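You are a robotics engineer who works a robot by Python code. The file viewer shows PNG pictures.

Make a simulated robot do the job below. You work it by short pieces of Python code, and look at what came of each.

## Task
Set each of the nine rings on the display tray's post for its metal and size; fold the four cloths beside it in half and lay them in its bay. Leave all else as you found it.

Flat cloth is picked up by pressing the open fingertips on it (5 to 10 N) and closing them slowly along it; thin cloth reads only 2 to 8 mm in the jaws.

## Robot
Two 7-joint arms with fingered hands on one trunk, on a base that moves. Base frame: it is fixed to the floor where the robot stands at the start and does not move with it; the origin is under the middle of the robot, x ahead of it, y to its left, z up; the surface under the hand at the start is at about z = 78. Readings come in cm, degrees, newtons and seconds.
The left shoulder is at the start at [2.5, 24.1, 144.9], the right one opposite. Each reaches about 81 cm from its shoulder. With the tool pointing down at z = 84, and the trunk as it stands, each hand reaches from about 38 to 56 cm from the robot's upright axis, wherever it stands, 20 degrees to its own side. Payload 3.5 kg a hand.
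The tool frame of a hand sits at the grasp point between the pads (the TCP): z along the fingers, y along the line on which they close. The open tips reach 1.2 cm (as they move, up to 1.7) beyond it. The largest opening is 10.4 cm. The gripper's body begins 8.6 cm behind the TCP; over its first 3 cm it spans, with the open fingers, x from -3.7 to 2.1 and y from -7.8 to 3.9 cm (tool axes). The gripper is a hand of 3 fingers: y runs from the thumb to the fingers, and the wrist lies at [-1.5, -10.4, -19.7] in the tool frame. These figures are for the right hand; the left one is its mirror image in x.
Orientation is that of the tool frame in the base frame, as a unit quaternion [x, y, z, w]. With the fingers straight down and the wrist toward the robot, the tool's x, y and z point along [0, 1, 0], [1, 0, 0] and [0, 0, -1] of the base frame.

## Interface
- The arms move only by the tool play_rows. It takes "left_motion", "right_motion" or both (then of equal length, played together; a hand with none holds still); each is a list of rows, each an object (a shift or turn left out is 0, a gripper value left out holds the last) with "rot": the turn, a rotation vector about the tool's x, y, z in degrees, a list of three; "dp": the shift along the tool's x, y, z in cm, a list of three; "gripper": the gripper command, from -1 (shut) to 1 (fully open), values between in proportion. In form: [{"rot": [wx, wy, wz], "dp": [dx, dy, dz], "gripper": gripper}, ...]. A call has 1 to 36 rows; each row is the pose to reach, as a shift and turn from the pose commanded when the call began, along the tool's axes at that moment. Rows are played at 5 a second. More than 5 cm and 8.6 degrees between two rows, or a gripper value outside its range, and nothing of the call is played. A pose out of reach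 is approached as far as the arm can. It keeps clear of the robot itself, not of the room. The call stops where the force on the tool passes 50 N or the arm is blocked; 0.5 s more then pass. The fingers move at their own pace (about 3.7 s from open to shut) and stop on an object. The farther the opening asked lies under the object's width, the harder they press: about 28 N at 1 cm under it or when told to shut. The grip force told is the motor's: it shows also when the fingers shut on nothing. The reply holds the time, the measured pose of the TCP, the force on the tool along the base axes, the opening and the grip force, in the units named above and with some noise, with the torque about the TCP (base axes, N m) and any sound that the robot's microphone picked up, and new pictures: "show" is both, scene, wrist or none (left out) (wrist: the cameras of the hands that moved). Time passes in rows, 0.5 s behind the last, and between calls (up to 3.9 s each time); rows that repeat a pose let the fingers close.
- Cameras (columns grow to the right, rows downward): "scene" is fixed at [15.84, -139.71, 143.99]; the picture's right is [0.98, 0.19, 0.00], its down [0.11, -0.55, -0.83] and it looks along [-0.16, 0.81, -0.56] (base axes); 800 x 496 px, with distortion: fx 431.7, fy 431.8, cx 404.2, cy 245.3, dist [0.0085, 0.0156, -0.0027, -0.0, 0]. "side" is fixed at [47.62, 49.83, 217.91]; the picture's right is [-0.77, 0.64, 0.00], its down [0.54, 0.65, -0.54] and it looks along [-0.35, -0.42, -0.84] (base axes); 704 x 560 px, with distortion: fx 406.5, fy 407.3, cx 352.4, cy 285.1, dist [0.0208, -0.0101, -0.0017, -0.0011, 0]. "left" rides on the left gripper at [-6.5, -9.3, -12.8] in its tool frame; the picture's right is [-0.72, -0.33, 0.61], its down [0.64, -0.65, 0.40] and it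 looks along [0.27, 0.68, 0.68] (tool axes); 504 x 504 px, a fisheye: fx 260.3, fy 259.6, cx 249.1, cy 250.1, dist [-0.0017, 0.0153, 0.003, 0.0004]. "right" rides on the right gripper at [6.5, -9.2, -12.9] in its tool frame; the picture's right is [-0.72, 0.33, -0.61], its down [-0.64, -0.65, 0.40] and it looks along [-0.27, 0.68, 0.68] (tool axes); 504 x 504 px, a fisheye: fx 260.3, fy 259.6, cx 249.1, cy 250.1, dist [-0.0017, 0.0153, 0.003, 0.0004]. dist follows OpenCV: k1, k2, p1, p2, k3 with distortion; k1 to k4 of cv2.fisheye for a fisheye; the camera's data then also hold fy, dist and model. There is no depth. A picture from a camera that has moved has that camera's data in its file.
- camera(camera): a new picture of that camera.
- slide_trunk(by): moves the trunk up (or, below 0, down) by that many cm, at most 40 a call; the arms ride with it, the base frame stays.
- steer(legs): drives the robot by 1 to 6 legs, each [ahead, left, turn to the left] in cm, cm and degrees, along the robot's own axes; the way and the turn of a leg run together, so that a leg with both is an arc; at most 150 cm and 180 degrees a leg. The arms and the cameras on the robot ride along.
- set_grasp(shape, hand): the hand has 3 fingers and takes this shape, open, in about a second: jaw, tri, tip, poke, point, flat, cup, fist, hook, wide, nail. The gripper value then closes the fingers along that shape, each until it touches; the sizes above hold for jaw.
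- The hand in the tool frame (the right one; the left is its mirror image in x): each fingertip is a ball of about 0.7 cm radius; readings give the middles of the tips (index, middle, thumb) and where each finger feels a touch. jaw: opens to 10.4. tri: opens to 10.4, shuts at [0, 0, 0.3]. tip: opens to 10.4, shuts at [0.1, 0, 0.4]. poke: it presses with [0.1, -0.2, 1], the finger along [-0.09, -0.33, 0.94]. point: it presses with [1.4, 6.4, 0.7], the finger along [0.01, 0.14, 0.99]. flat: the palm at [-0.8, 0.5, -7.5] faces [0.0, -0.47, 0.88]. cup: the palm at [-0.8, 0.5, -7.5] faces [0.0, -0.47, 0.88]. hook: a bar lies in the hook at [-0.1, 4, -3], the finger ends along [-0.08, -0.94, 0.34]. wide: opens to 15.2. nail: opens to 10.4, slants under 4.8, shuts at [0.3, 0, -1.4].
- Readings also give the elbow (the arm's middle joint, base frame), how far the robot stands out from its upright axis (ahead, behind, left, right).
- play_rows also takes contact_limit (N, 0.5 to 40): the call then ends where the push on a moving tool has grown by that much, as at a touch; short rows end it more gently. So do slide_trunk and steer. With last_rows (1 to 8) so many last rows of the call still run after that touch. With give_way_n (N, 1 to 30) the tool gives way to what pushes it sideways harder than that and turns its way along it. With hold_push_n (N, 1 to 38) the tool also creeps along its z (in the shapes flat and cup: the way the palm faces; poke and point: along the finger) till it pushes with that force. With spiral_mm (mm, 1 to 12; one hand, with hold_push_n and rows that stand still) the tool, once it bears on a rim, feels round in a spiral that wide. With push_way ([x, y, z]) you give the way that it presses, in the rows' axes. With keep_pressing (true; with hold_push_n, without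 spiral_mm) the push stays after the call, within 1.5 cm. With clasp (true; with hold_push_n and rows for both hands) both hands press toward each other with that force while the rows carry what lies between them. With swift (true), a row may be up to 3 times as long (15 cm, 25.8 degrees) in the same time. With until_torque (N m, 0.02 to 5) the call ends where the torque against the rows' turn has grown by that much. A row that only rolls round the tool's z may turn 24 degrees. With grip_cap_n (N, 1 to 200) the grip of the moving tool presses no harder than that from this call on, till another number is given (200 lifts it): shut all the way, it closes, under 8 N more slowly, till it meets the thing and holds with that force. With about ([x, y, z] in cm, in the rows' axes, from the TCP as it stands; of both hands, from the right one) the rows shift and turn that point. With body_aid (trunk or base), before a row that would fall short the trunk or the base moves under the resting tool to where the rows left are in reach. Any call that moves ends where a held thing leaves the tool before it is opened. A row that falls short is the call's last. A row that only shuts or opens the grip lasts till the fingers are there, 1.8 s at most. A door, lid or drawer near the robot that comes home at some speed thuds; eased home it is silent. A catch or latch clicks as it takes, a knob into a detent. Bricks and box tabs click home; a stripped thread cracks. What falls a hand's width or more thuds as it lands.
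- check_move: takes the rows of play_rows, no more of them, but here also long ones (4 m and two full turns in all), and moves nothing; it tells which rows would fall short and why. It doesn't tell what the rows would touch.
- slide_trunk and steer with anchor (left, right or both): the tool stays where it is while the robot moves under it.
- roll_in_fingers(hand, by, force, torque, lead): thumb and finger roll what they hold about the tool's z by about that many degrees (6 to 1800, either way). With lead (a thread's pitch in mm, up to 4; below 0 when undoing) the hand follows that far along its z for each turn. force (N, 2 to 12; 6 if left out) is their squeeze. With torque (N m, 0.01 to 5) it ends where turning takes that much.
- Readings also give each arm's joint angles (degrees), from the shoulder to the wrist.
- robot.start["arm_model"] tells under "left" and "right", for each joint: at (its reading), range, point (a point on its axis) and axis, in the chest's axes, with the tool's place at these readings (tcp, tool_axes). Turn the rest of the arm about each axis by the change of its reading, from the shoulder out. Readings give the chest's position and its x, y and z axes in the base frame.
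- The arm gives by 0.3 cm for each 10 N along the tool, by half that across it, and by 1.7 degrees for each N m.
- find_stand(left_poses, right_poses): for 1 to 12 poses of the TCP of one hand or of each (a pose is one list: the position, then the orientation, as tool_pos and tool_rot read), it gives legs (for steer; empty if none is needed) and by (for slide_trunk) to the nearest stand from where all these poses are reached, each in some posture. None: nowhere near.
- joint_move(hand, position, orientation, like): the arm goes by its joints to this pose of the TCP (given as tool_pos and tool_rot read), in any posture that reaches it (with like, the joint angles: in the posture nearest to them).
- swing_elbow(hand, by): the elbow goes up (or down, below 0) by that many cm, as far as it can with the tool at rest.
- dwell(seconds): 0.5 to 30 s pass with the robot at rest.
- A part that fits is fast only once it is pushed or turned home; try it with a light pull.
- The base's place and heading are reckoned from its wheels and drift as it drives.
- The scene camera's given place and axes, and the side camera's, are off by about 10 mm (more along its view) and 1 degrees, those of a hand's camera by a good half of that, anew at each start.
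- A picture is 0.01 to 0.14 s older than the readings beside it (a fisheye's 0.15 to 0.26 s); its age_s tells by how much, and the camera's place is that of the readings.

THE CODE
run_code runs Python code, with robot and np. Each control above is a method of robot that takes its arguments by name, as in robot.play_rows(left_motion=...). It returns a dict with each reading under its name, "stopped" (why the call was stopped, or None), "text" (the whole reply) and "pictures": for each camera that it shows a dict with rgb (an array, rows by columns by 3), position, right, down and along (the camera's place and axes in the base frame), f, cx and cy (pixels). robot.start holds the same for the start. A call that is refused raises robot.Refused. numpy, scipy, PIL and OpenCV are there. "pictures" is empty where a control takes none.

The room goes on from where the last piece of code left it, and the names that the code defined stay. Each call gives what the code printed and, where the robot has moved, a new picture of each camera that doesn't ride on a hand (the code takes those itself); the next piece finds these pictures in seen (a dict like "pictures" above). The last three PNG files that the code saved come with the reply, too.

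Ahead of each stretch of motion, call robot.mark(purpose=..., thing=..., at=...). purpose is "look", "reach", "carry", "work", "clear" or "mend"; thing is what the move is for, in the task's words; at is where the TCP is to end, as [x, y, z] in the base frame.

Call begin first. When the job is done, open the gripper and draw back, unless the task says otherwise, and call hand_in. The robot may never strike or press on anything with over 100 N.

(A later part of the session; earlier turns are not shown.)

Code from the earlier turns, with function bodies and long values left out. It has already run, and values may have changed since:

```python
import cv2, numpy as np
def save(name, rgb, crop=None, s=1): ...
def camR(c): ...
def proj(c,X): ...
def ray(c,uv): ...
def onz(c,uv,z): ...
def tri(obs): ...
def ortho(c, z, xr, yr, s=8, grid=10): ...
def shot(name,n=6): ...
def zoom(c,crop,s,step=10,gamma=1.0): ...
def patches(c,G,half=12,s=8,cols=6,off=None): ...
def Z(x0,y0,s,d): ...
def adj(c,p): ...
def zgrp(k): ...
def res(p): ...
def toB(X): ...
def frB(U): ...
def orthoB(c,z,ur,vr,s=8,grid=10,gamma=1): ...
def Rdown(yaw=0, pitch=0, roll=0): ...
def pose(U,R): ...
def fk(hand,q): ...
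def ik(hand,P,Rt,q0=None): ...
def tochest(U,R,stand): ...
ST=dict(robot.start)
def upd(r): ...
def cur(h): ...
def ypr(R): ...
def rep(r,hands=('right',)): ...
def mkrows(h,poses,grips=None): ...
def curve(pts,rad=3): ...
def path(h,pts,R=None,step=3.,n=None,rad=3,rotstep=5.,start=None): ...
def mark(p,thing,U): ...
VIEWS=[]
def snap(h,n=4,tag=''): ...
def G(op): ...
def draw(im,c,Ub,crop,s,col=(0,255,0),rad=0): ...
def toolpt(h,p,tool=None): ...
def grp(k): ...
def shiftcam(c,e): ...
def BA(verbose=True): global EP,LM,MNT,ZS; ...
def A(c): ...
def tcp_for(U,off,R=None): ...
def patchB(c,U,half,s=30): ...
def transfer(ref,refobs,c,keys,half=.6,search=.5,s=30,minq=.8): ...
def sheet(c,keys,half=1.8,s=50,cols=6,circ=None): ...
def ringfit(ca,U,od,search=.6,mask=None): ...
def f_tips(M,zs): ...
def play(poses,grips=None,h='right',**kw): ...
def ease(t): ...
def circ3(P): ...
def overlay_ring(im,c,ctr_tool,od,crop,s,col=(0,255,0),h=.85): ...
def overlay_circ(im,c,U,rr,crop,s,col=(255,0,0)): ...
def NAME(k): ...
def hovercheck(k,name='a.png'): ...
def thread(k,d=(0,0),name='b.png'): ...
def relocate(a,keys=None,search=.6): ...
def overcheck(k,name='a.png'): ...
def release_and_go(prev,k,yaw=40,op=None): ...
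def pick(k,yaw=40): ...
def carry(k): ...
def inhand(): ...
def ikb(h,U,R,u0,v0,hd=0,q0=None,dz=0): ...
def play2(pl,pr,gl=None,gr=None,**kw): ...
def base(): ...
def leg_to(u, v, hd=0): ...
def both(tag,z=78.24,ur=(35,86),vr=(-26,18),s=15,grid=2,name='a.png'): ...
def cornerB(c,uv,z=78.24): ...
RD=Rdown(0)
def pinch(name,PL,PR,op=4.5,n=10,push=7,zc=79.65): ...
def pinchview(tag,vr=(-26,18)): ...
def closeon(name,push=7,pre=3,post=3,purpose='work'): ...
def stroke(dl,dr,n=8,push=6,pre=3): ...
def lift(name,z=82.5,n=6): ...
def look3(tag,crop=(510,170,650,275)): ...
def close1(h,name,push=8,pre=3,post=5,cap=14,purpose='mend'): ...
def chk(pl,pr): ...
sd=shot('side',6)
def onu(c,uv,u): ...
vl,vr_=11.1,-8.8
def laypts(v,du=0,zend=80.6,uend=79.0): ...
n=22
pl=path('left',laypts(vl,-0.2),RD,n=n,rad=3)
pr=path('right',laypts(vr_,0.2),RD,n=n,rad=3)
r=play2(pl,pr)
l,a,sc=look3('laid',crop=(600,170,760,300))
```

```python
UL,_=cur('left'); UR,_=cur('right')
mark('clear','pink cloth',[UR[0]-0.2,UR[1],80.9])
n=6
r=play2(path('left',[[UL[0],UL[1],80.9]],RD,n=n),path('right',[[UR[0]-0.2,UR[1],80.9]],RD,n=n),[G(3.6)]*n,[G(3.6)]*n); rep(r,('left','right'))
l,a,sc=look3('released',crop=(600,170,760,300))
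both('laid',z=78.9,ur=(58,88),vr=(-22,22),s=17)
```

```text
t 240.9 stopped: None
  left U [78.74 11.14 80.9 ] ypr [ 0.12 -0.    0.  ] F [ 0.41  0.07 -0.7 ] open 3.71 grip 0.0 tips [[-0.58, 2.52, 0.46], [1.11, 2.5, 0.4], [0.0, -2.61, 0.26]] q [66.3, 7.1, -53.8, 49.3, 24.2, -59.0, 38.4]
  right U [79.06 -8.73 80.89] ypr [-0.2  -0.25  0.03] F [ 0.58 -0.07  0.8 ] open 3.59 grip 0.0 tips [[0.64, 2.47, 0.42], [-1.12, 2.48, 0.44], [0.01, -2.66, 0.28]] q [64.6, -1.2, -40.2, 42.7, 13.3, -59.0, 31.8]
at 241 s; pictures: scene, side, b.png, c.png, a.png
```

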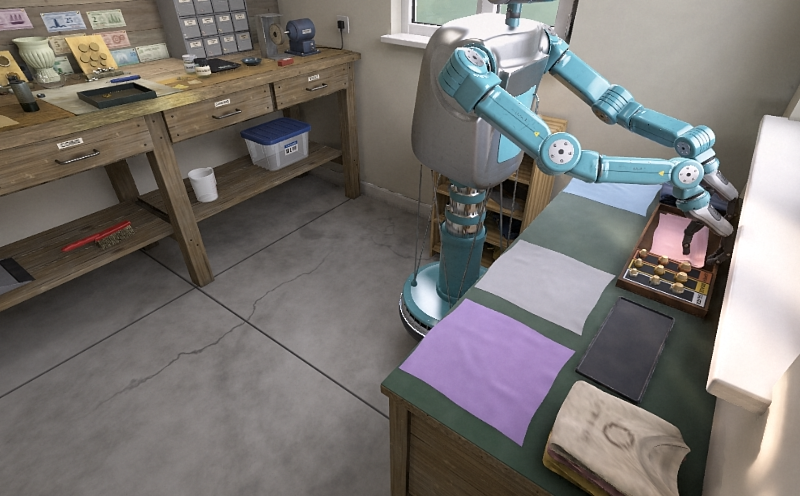

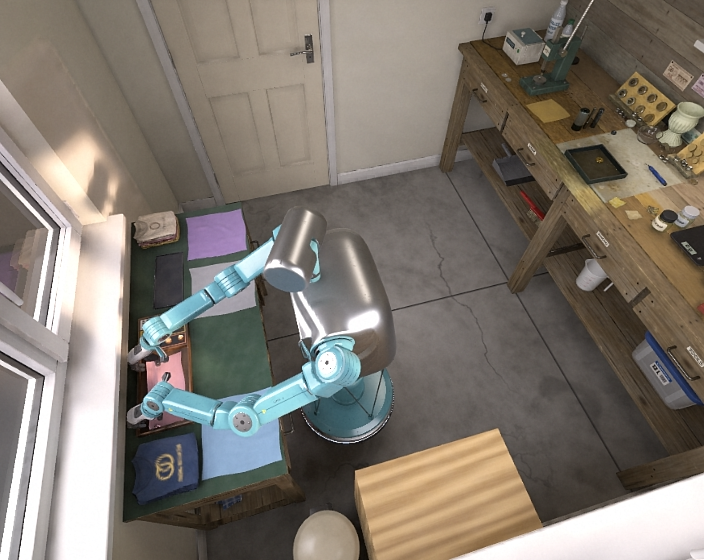

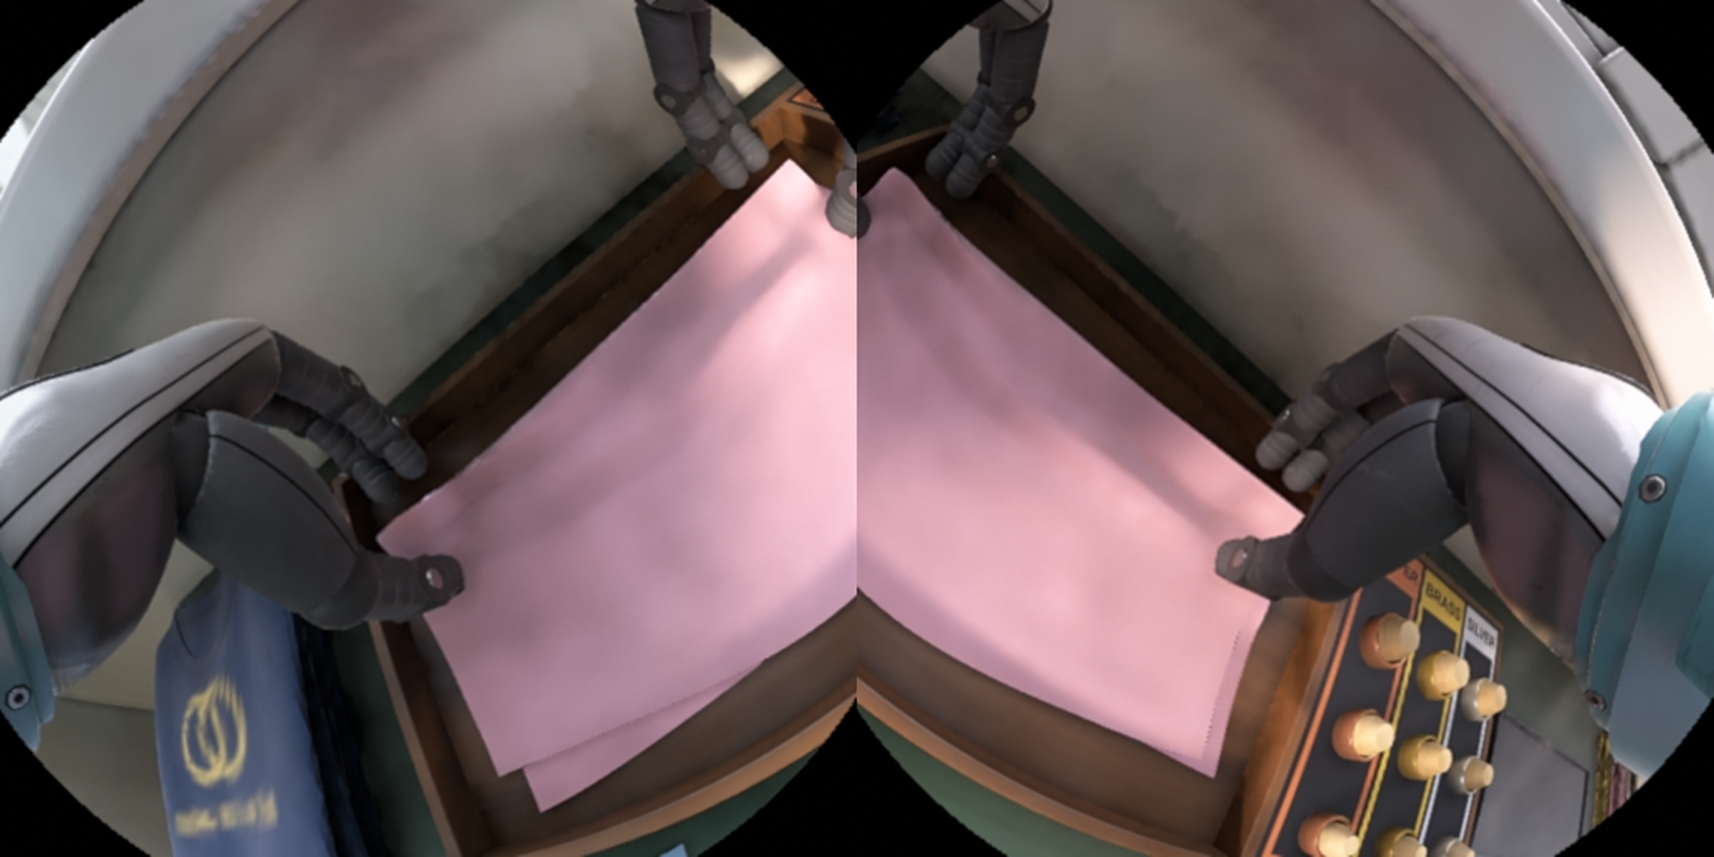

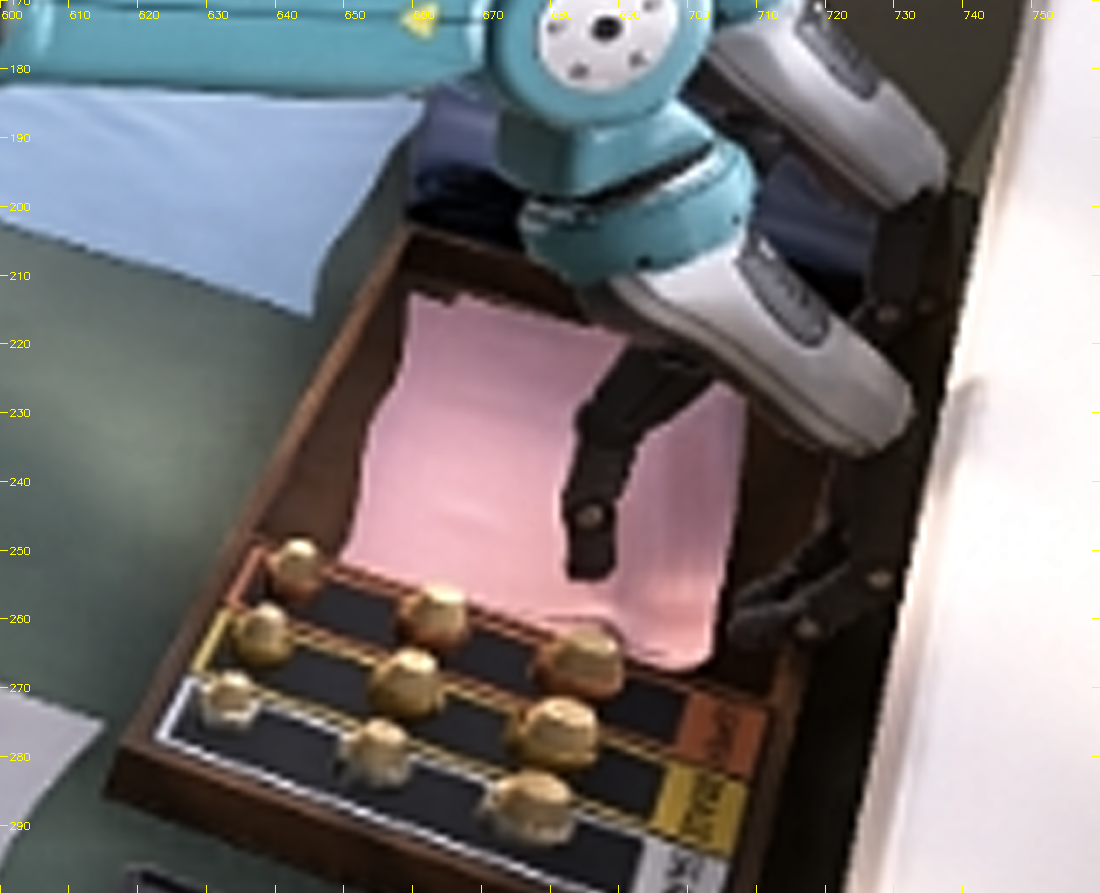

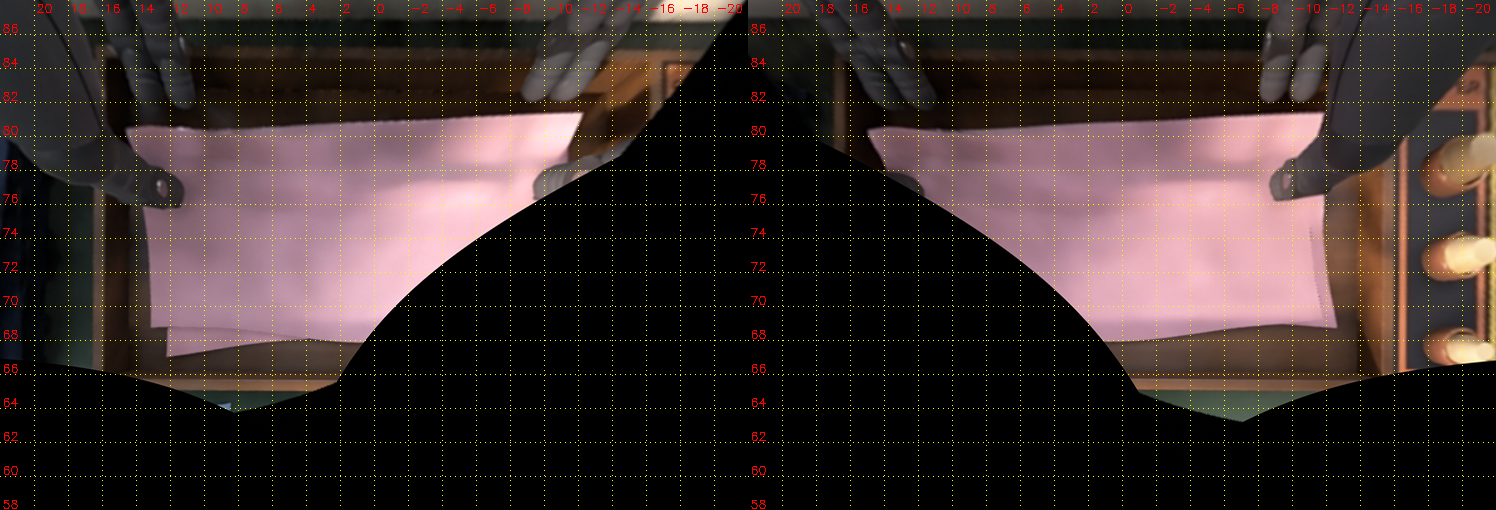

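```python
RP=Rdown(0,1.5)
UL,_=cur('left'); UR,_=cur('right')
pl=path('left',[[UL[0]-1,UL[1],84.5],[62,22,87],[51.7,32.3,84],[51.7,32.3,79.7]],RP,n=24,rad=3)
pr=path('right',[[UR[0]-1,UR[1],84.5],[62,2,87],[51.35,12.5,84],[51.35,12.5,79.7]],RP,n=24,rad=3)
r=chk(pl,pr)
for v0 in (0.5,6,10,12):
    print(v0,[ikb(h,U,RP,9.74,v0) for h,U in (('left',[51.7,32.3,79.4]),('right',[51.35,12.5,79.4]),('right',[52.5,12.5,91]))])
print([ (j['range']) for j in robot.start['arm_model']['right']['joints']] if 'joints' in robot.start['arm_model']['right'] else robot.start['arm_model']['right'])
print({k:v for k,v in ST.items() if 'stand' in k or 'elbow' in k or 'chest' in k})
```

```text
every row is in reach
left fingertips at the last pose, as now bent (base frame): [[62.6, 6.7, 79.4], [63.3, 8.3, 79.4], [58.2, 9.4, 79.4]]
right fingertips at the last pose, as now bent (base frame): [[54.4, -10.2, 79.4], [53.7, -11.7, 79.4], [49.5, -8.6, 79.4]]
0.5 [(array([ -3.,  25.,   6., 126.,  21., -75.,  10.]), np.float64(0.0), array([14., 38., 90.])), (array([ 21., -20., -53.,  88., -32., -87.,  49.]), np.float64(0.0), array([ 25., -11.,  91.])), (array([  37.,  -23.,  -54.,   96.,  -23., -108.,   47.]), np.float64(0.0), array([ 31., -10.,  95.]))]
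6 [(array([ -1.,  22.,  -4., 128.,  12., -78.,  17.]), np.float64(0.0), array([15., 41., 89.])), (array([ 17., -13., -49., 100., -30., -88.,  43.]), np.float64(0.0), array([23., -9., 89.])), (array([  30.,  -19.,  -48.,  108.,  -26., -109.,   37.]), np.float64(0.0), array([29., -6., 92.]))]
10 [(array([  2.,  18., -11., 129.,   5., -81.,  20.]), np.float64(0.0), array([16., 43., 89.])), (array([ 15.,  -9., -46., 107., -28., -89.,  39.]), np.float64(0.0), array([22., -8., 88.])), (array([  52.,    3.,  -64.,  116.,    6., -115.,   66.]), np.float64(0.01), array([ 39., -13.,  96.]))]
12 [(array([  3.,  16., -14., 129.,   1., -82.,  21.]), np.float64(0.0), array([17., 44., 88.])), (array([ 14.,  -6., -44., 110., -27., -89.,  37.]), np.float64(0.0), array([22., -7., 88.])), (array([  52.,    7.,  -63.,  119.,    8., -115.,   66.]), np.float64(0.01), array([ 39., -13.,  96.]))]
{'at': [-19.02, 31.05, 13.73, 91.35, 44.08, -42.76, -16.33], 'range': [[-66.0, 170.0], [-23.0, 147.0], [-147.0, 147.0], [2.0, 144.0], [-164.0, 164.0], [-115.0, 115.0], [-172.0, 172.0]], 'point': [[2.0, -17.35, 0.0], [2.0, -24.05, 0.0], [-0.53, -28.72, -7.33], [-3.67, -40.19, -25.01], [4.19, -43.39, -28.96], [22.45, -47.01, -32.4], [25.82, -47.01, -36.75]], 'axis': [[0.0, -1.0, 0.0], [-0.9454, 0.0, 0.3259], [-0.2792, -0.5158, -0.81], [-0.0611, -0.8322, 0.551], [0.9646, -0.1911, -0.1817], [-0.2223, -0.9599, -0.1707], [0.6119, -0.0011, -0.7909]], 'slides': [False, False, False, False, False, False, False], 'tcp': [33.14, -45.52, -52.0], 'tool_axes': [[-0.0001, 1.0, -0.0014], [0.9999, 0.0001, 0.0127], [0.0127, -0.0014, -0.9999]]}
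{'left_elbow': [50.3, 5.5, 102.8], 'right_elbow': [30.6, -37.2, 102.5], 'stands out': [76.0, 24.0, 33.0, 30.0], 'chest position': [13.88, -5.86, 117.83], 'chest axes': [[0.8996, -0.41, -0.1506], [0.4147, 0.9099, 0.0], [0.1371, -0.0625, 0.9886]]}
at 241 s; pictures: scene, side
```

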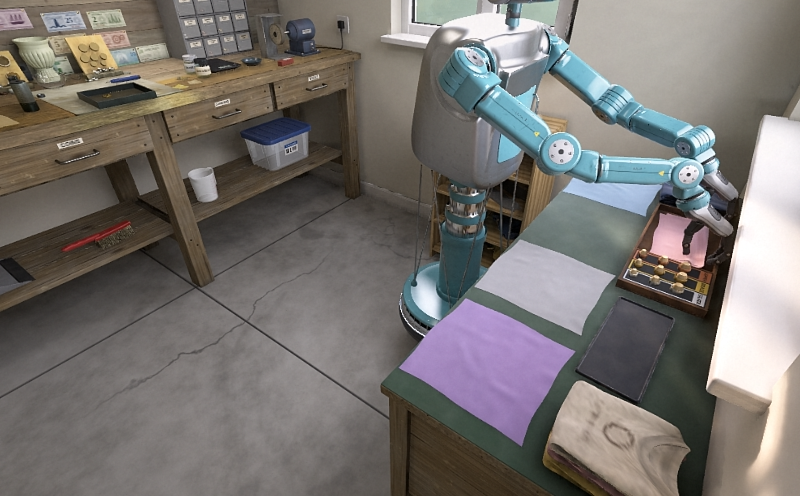

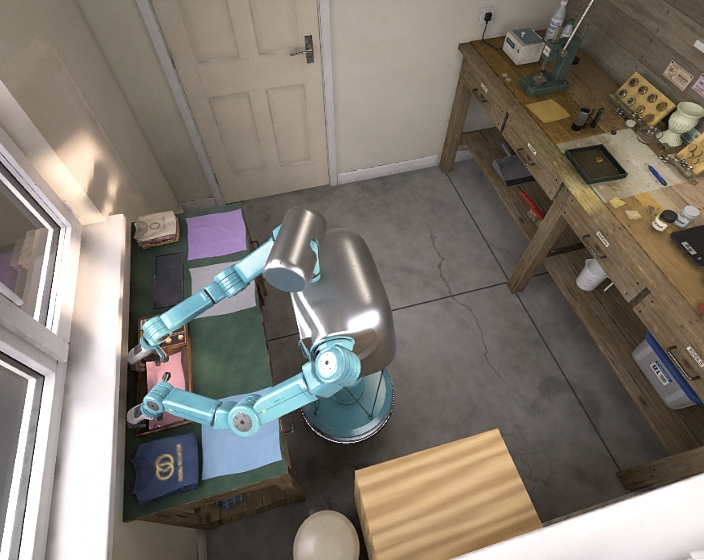

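```python
vs=[c for c in VIEWS if c.get('hand')=='left' and c['tag'] in('lift1','hang','pre-lift')]
print([c['tag'] for c in vs])
save('a.png',np.hstack([orthoB(A(c),78.24,(35,68),(4,40),18,grid=2) for c in (vs[1],vs[-1])]))
```

```text
['lift1', 'lift1', 'pre-lift', 'lift1', 'hang', 'hang']
at 241 s; pictures: a.png
```

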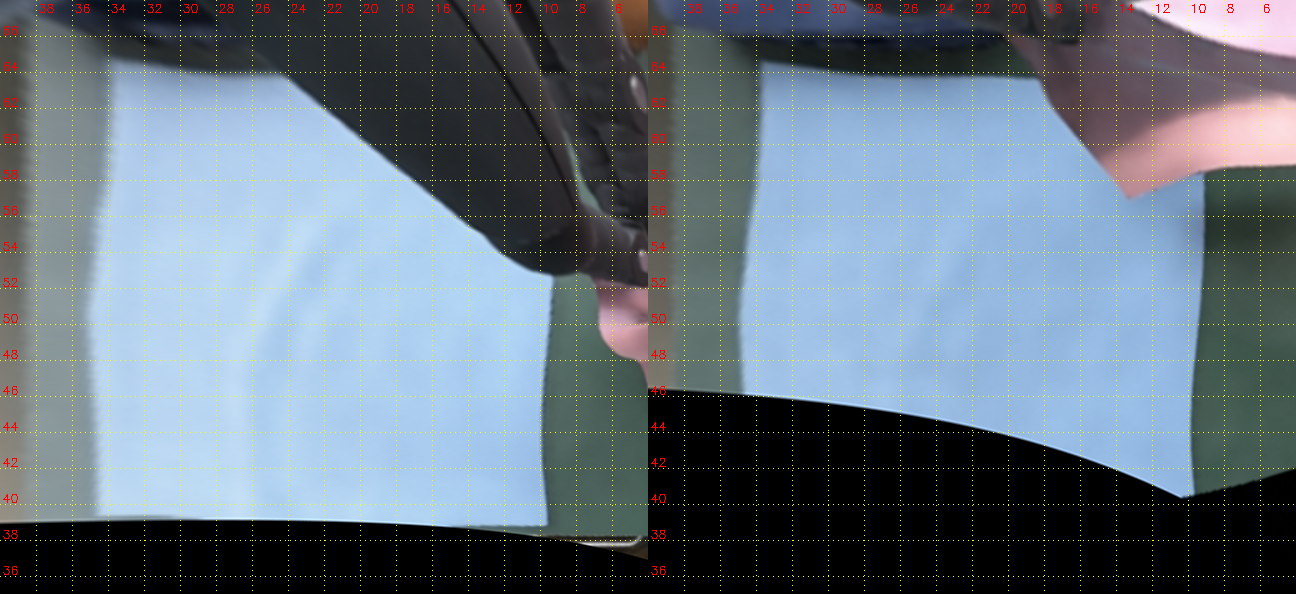

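```python
UL,_=cur('left'); UR,_=cur('right')
PL=(51.8,32.3); PR=(51.35,12.1)
mark('clear','pink cloth',[70,UR[1],86.5])
n=26
pl=path('left',[[UL[0]-0.8,UL[1],84.5],[66,15,87.5],[*PL,84.5],[*PL,79.7]],RP,n=n,rad=3)
pr=path('right',[[UR[0]-0.8,UR[1],84.5],[66,-5,87.5],[*PR,84.5],[*PR,79.7]],RP,n=n,rad=3)
print(max(np.linalg.norm(b[0]-a_[0]) for a_,b in zip(pl,pl[1:])))
g=[None]*9+[G(5.2)]*(n-9)
mark('reach','blue cloth',[*PR,79.4])
r=play2(pl,pr,g,g); rep(r,('left','right')); print(toB(ST['left_elbow']),toB(ST['right_elbow']))
l,a=pinchview('blue0',vr=(2,42))
```

```text
3.046719685403648
t 246.4 stopped: None
  left U [51.92 32.43 79.81] ypr [-0.14  1.52  0.25] F [ 0.08  0.8  -0.5 ] open 5.08 grip 0.1 tips [[-0.65, 3.36, 0.4], [1.11, 3.33, 0.39], [-0.1, -3.38, 0.31]] q [20.2, 72.3, -43.6, 126.0, 21.8, -54.8, 63.6]
  right U [51.27 12.04 79.7 ] ypr [-0.14  1.65  0.02] F [0.51 0.34 1.1 ] open 5.05 grip 0.0 tips [[0.64, 3.37, 0.46], [-1.1, 3.35, 0.36], [-0.03, -3.44, 0.29]] q [58.0, -6.8, -87.9, 89.1, 10.6, -96.1, 88.8]
[ 21.59  52.46 107.1 ] [ 39.52 -17.43  98.3 ]
at 246 s; pictures: scene, side, a.png, b.png
```

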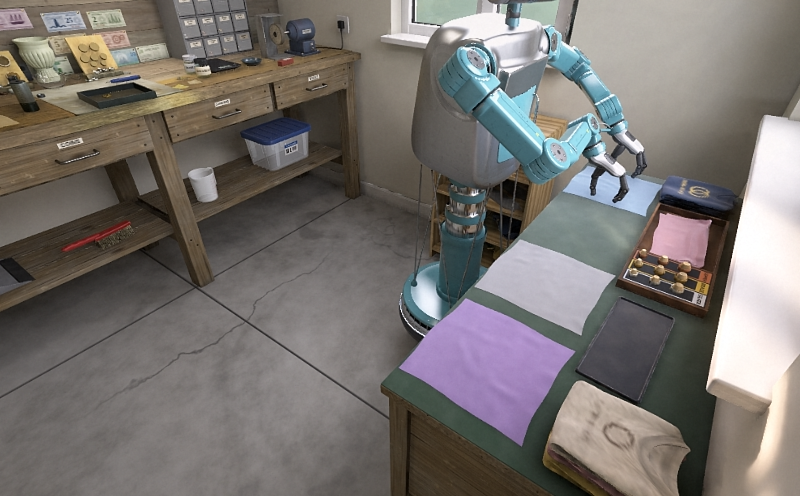

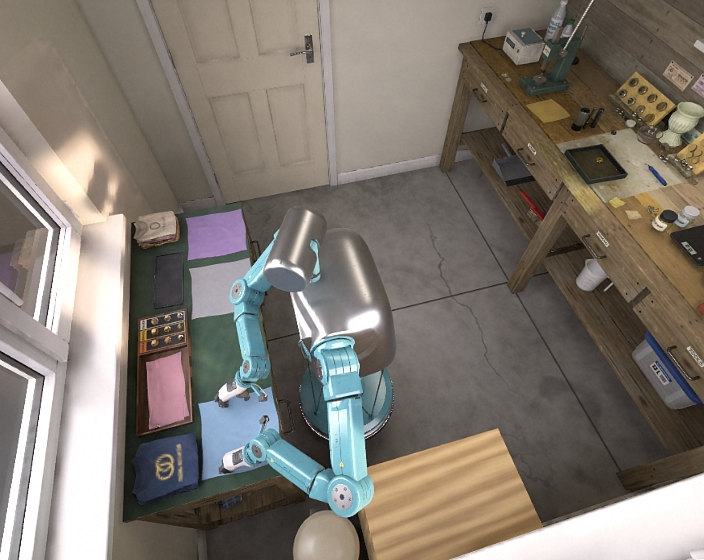

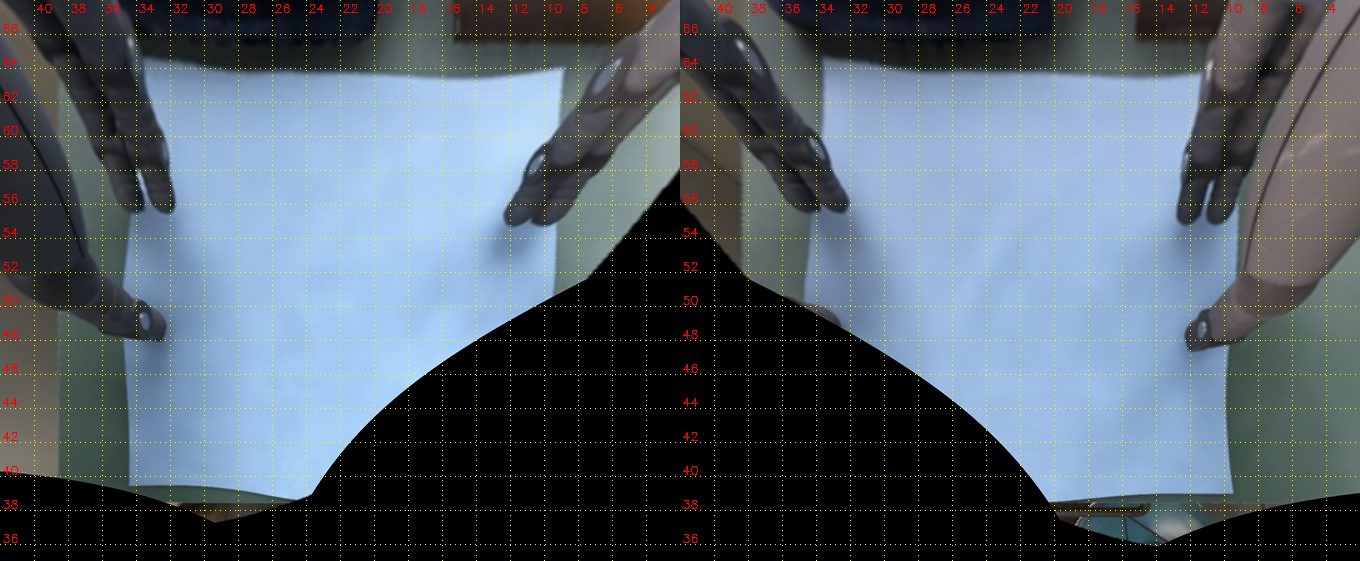

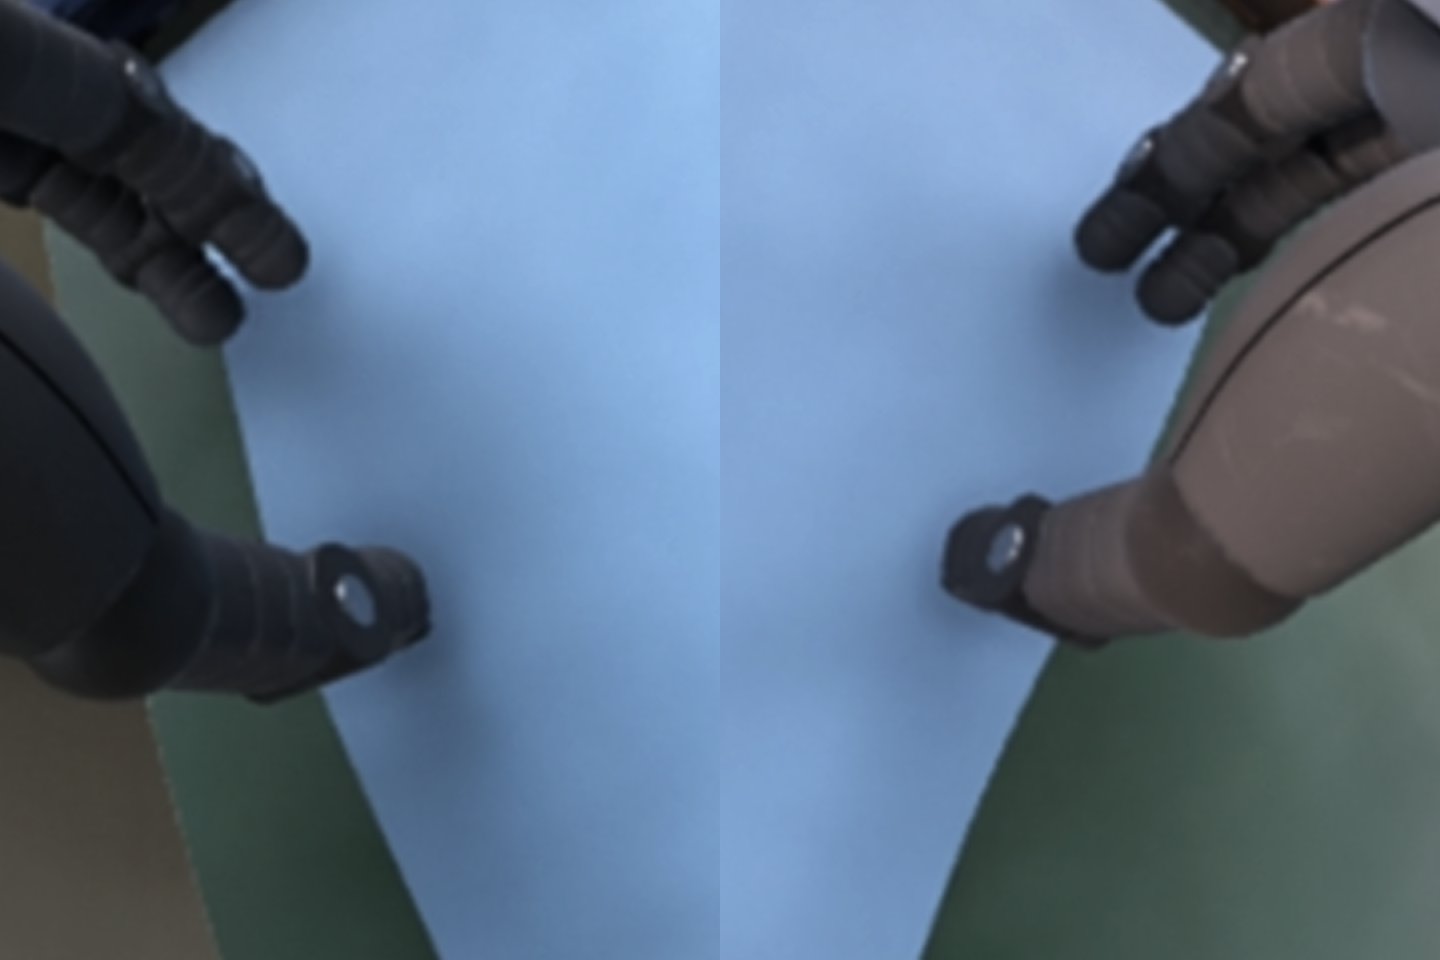

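```python
r=closeon('blue cloth',push=8,pre=3,post=6)
l,a=pinchview('blue1',vr=(2,42))
```

```text
t 251.4 stopped: None
  left U [51.94 32.3  79.2 ] ypr [-0.14  1.65  0.02] F [-0.53  0.2   9.  ] open 0.15 grip 12.5 tips [[-0.46, -0.46, 0.16], [0.99, -0.28, 0.21], [0.1, -1.8, 0.18]] q [19.7, 71.3, -43.8, 124.9, 20.8, -54.1, 63.5]
  right U [51.05 12.09 79.21] ypr [-0.04  1.36  0.21] F [-3.41  0.77  7.1 ] open 0.0 grip 12.1 tips [[0.67, -0.44, 0.25], [-0.95, -0.38, 0.19], [-0.03, -1.23, 0.19]] q [57.3, -6.7, -87.9, 88.6, 10.2, -95.2, 88.8]
None None [-0.55, 0.78, 7.23] [-1.41, 1.2, 5.88]
at 251 s; pictures: scene, side, a.png, b.png
```

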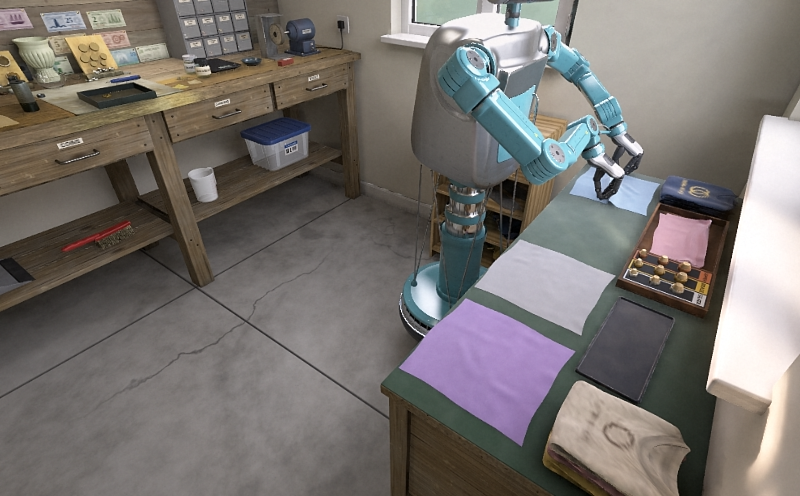

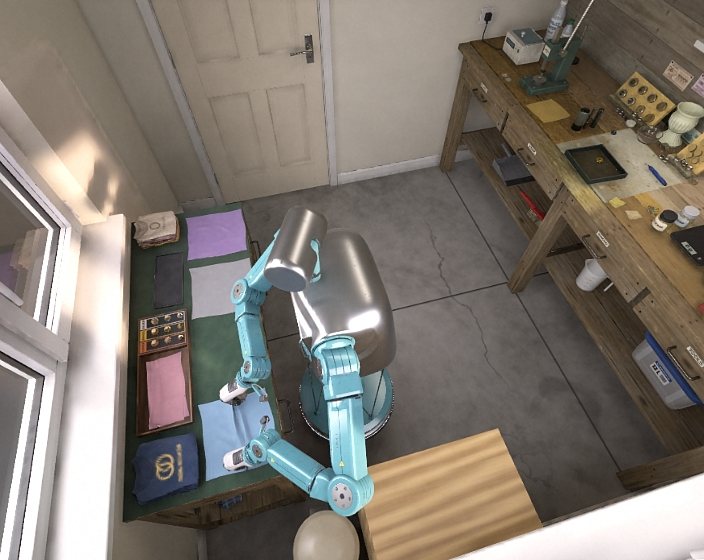

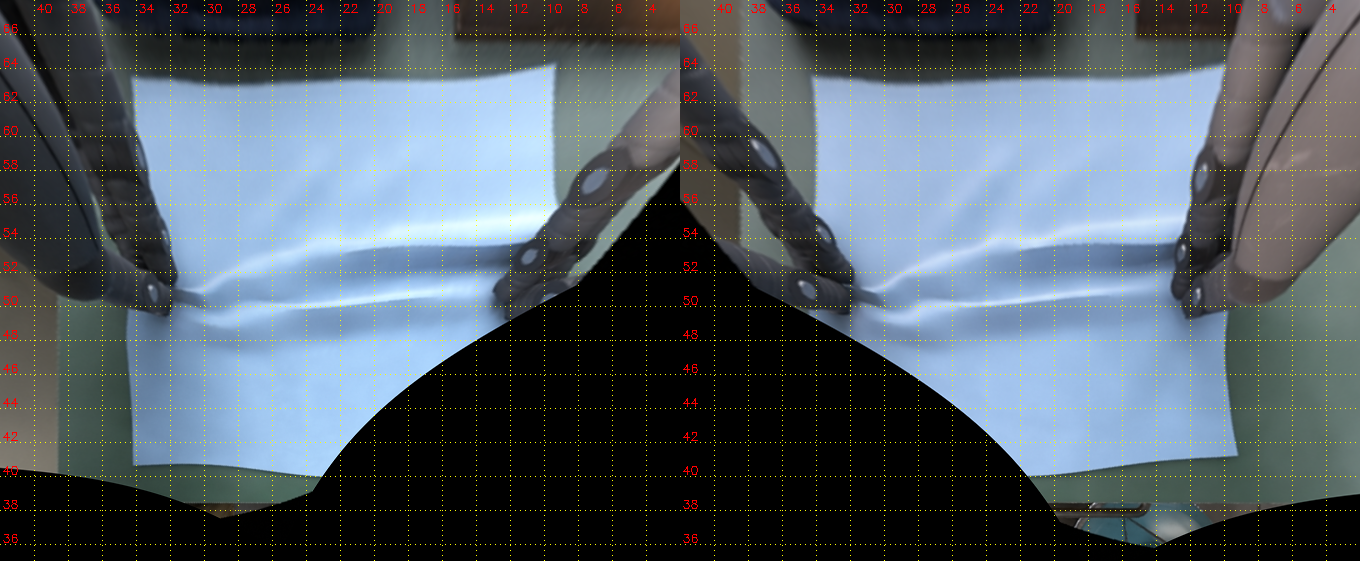

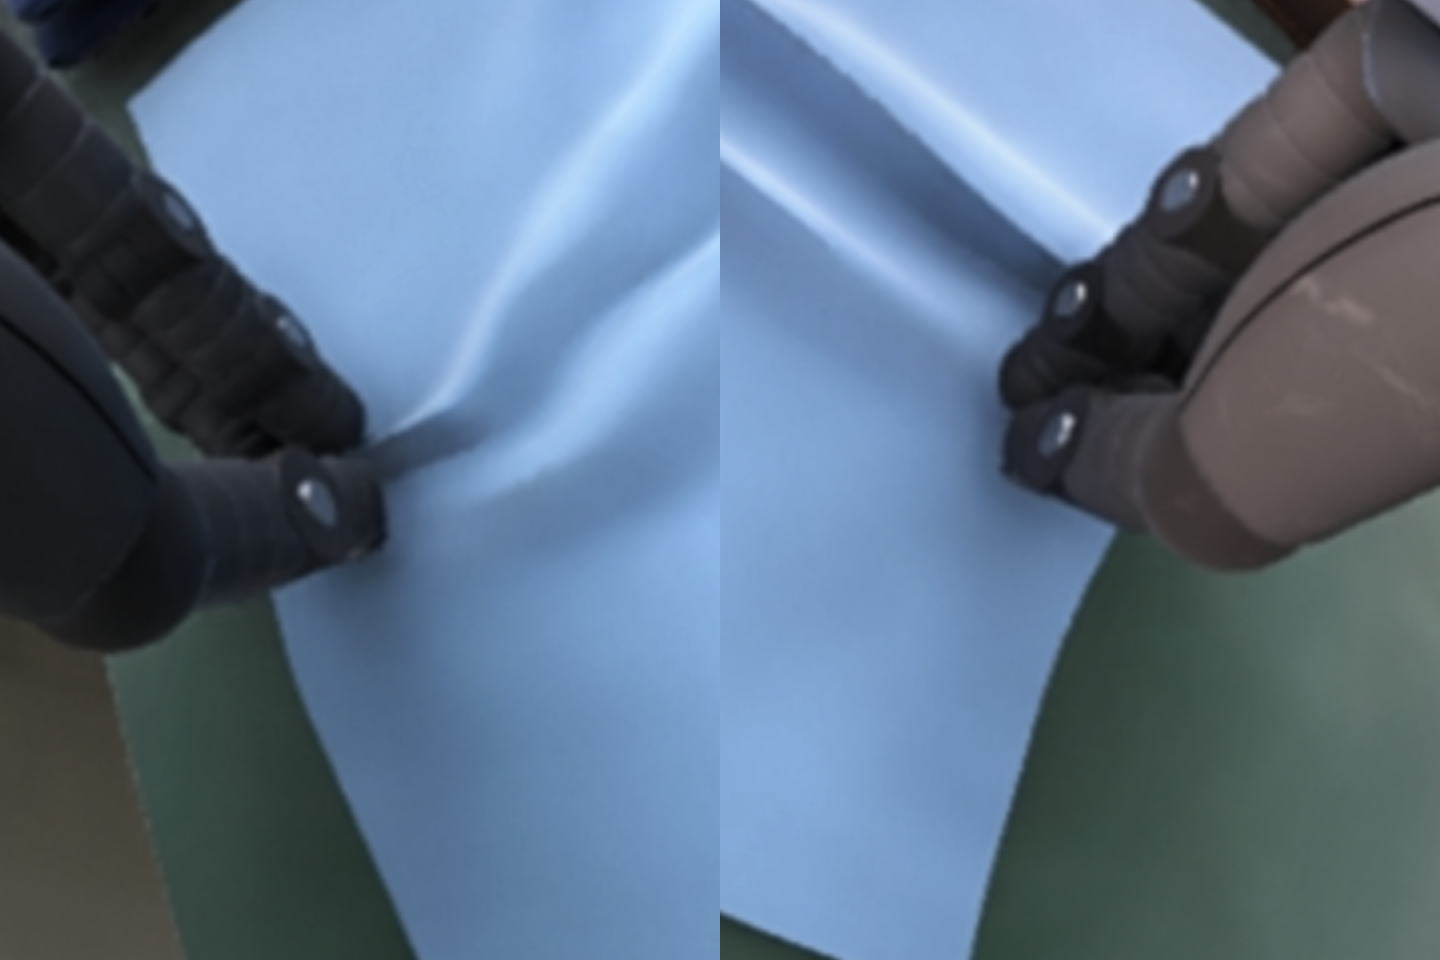

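```python
def repinch(name,PL,PR,op=4.6,RL=RD,RR=RD,zt=81.5,zc=79.5):
    kw={}
    mark('mend',name,[*(PR if PR is not None else PL),79.4])
    for h,P,R in (('left',PL,RL),('right',PR,RR)):
        if P is None: continue
        U,Rc=cur(h)
        p1=path(h,[[U[0],U[1],zt-0.3],[*P,zt]],R,n=8,rad=1); p2=path(h,[[*P,zc]],R,n=6,start=p1[-1])
        kw[h+'_motion']=mkrows(h,p1+p2,[None]*2+[G(op)]*12)
    r=upd(robot.play_rows(**kw)); rep(r,('left','right')); return r
r=repinch('blue cloth',(52.1,32.3),(52.3,12.1),RL=Rdown(0,0),RR=Rdown(0,0.4))
l,a=pinchview('blue2',vr=(2,42))
```

```text
t 254.4 stopped: None
  left U [52.09 32.4  79.23] ypr [-0.2  -0.16 -0.03] F [-0.01  0.76  2.4 ] open 4.52 grip 0.1 tips [[-0.56, 3.0, 0.48], [1.12, 3.04, 0.38], [-0.03, -3.12, 0.33]] q [21.2, 70.7, -43.7, 124.1, 24.4, -55.3, 60.9]
  right U [52.51 12.06 79.24] ypr [ 0.37  0.35 -0.09] F [ 0.79 -0.3   3.7 ] open 4.54 grip 0.0 tips [[0.68, 3.02, 0.34], [-1.1, 2.98, 0.48], [0.03, -3.16, 0.32]] q [60.7, -6.8, -89.0, 85.9, 14.6, -92.6, 89.1]
at 254 s; pictures: scene, side, a.png, b.png
```

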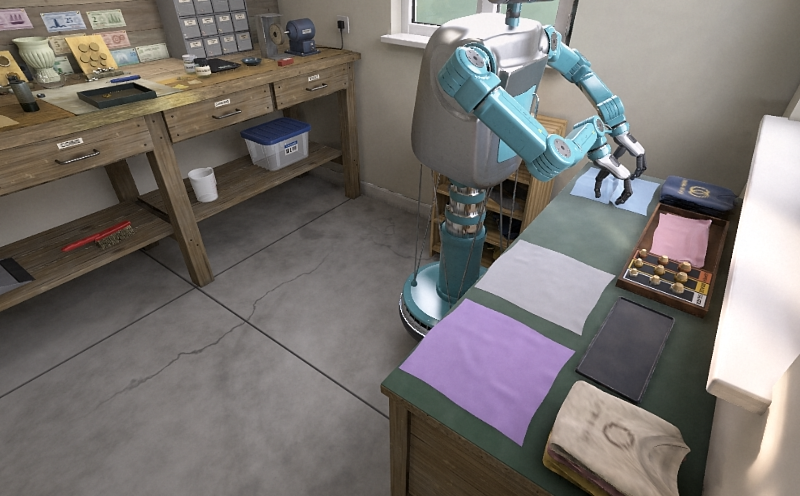

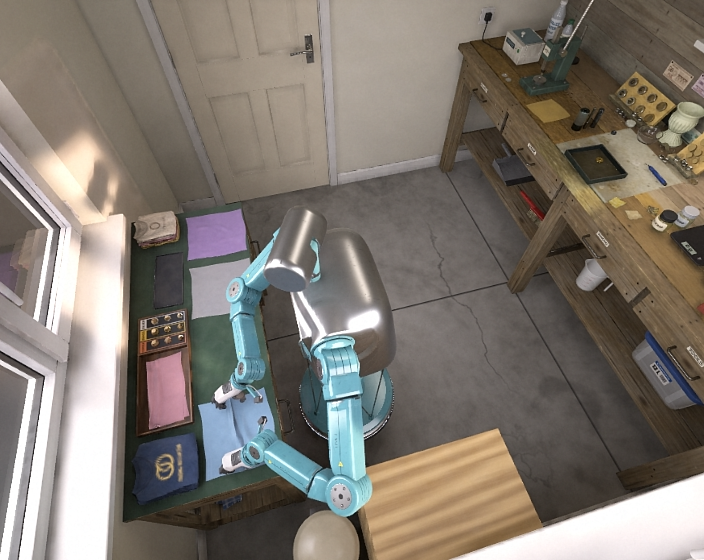

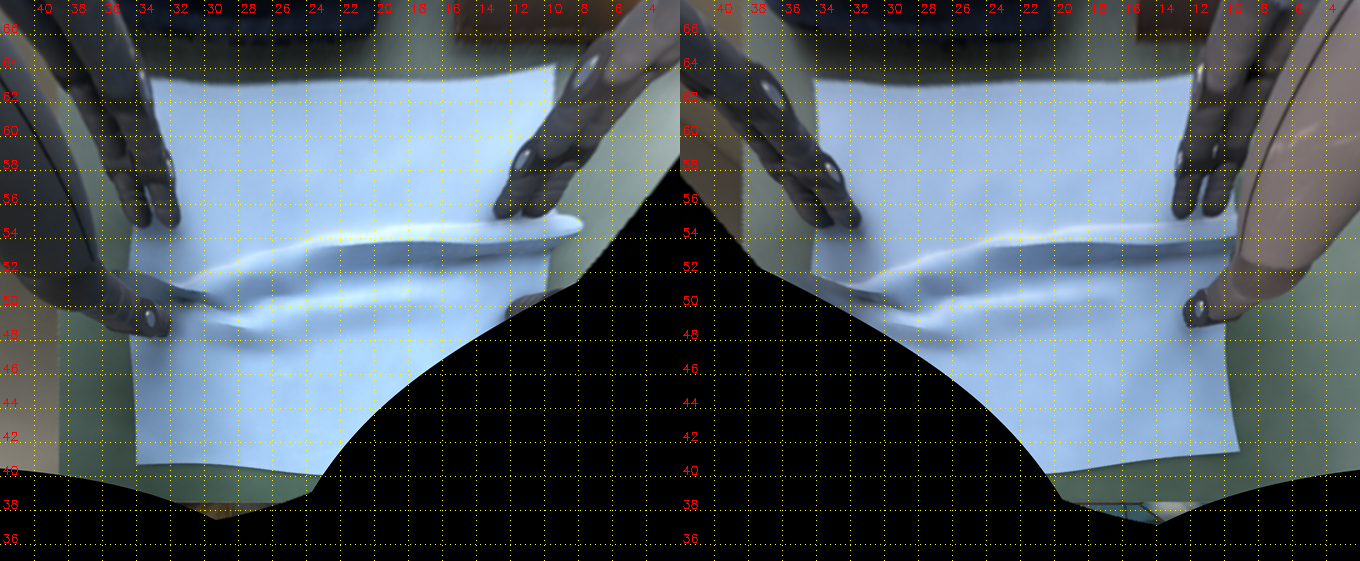

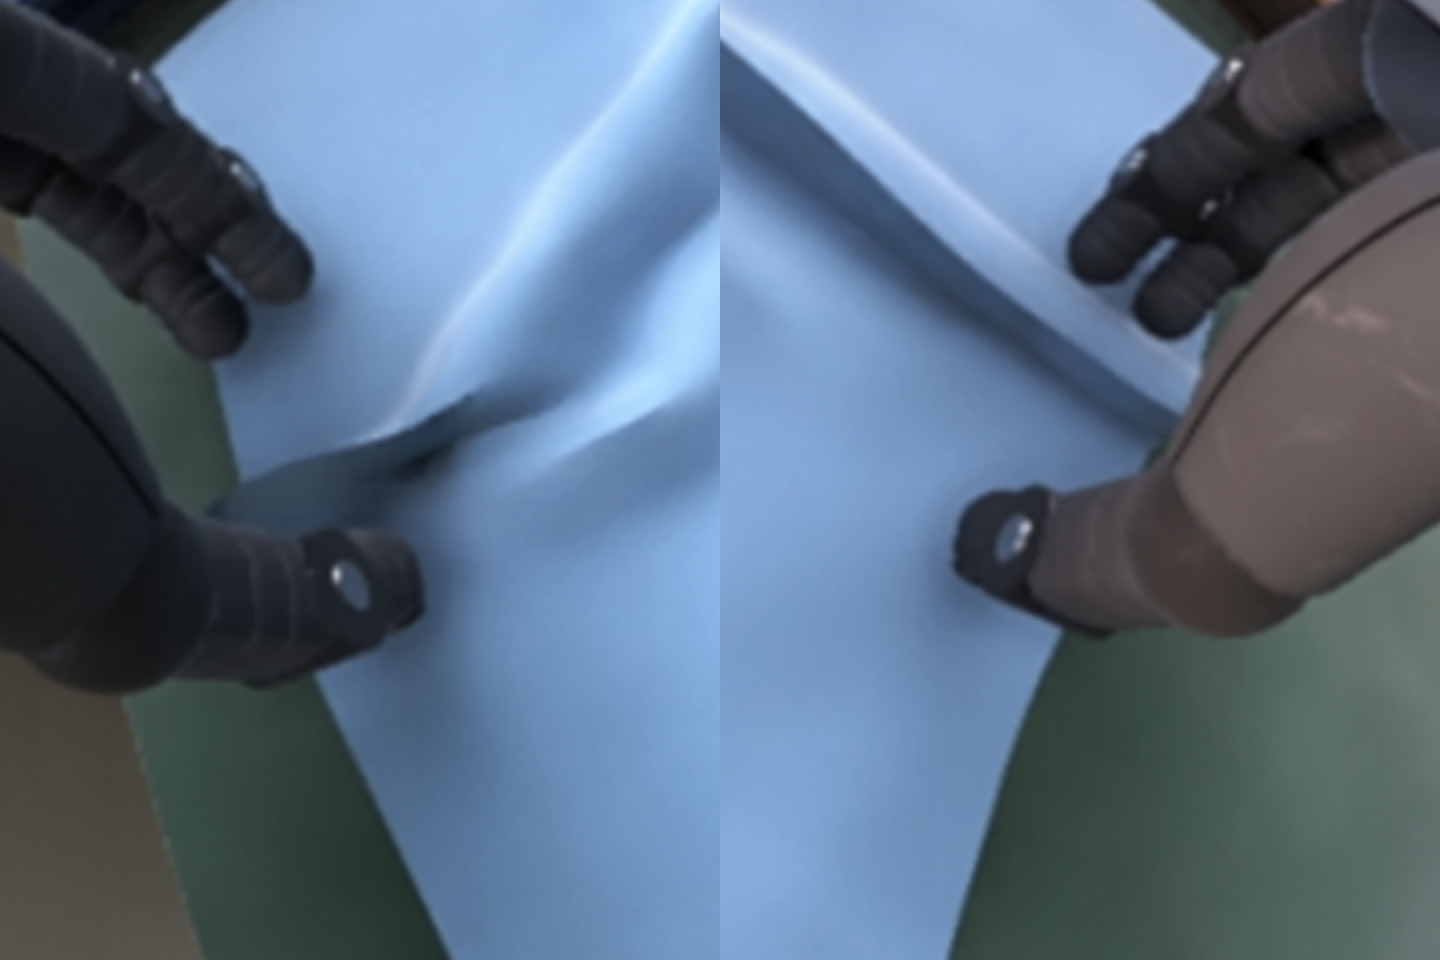

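```python
def closeslow(name,push=7,pre=3,post=6,cap=5,purpose='work',hands=('left','right')):
    mark(purpose,name,cur(hands[-1])[0])
    rows=[dict(dp=[0,0,0])]*pre+[dict(gripper=-1)]*post
    r=upd(robot.play_rows(**{h+'_motion':rows for h in hands},hold_push_n=push,grip_cap_n=cap)); rep(r,hands); return r
r=closeslow('blue cloth',purpose='mend'); print(r['text'])
l,a=pinchview('blue3',vr=(2,42))
```

```text
t 258.4 stopped: None
  left U [52.32 32.35 79.14] ypr [-0.3   0.38  0.17] F [3.42 0.44 7.1 ] open 1.97 grip 5.2 tips [[-0.56, 1.71, 0.31], [1.05, 1.65, 0.29], [-0.06, -0.87, 0.16]] q [21.0, 70.3, -43.7, 123.7, 23.5, -54.9, 61.0]
  right U [52.42 12.1  79.24] ypr [ 0.53  0.25 -0.03] F [-2.39 -0.53  8.4 ] open 0.77 grip 4.5 tips [[0.6, -0.15, 0.32], [-1.03, 1.1, 0.31], [0.04, -1.96, 0.31]] q [60.5, -6.8, -88.9, 85.9, 14.5, -92.5, 89.0]
time_s: 258.4
left_tool_pos: [60.98, 8.06, 79.14]
left_tool_rot: [0.841, 0.541, 0.003, 0.002]
left_ft_force: [3.3, -1.0, 7.1]
left_mean force: [1.63, 0.06, 6.39]
left_torque: [-0.09, -0.17, -0.05]
left_opening: 1.97
left_finger_force: 5.2
left_shape: jaw
left_fingertips: [[-0.56, 1.71, 0.31], [1.05, 1.65, 0.29], [-0.06, -0.87, 0.16]]
left_joint angles: [21.0, 70.3, -43.7, 123.7, 23.5, -54.9, 61.0]
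left_elbow: [41.3, 38.5, 106.3]
right_tool_pos: [52.77, -10.45, 79.24]
right_tool_rot: [0.837, 0.547, 0.001, 0.002]
right_ft_force: [-2.4, 0.5, 8.4]
right_mean force: [0.57, -0.32, 6.86]
right_torque: [0.06, 0.32, 0.02]
right_opening: 0.77
right_finger_force: 4.5
right_shape: jaw
right_fingertips: [[0.6, -0.15, 0.32], [-1.03, 1.1, 0.31], [0.04, -1.96, 0.31]]
right_joint angles: [60.5, -6.8, -88.9, 85.9, 14.5, -92.5, 89.0]
right_elbow: [29.6, -32.4, 99.4]
left joints allow a turn about the tool's z of: [30.0, -70.0]
right joints allow a turn about the tool's z of: [30.0, -140.0]
trunk travel left (down, up): [-27.3, 48.1]
robot x, y, heading: [9.13, -3.47, -24.5]
stands out: [48.0, 24.0, 59.0, 30.0]
chest position: [13.77, -5.86, 117.91]
chest axes: [[0.8998, -0.4101, -0.1492], [0.4148, 0.9099, 0.0005], [0.1355, -0.0623, 0.9888]]
at 258 s; pictures: scene, side, a.png, b.png
```

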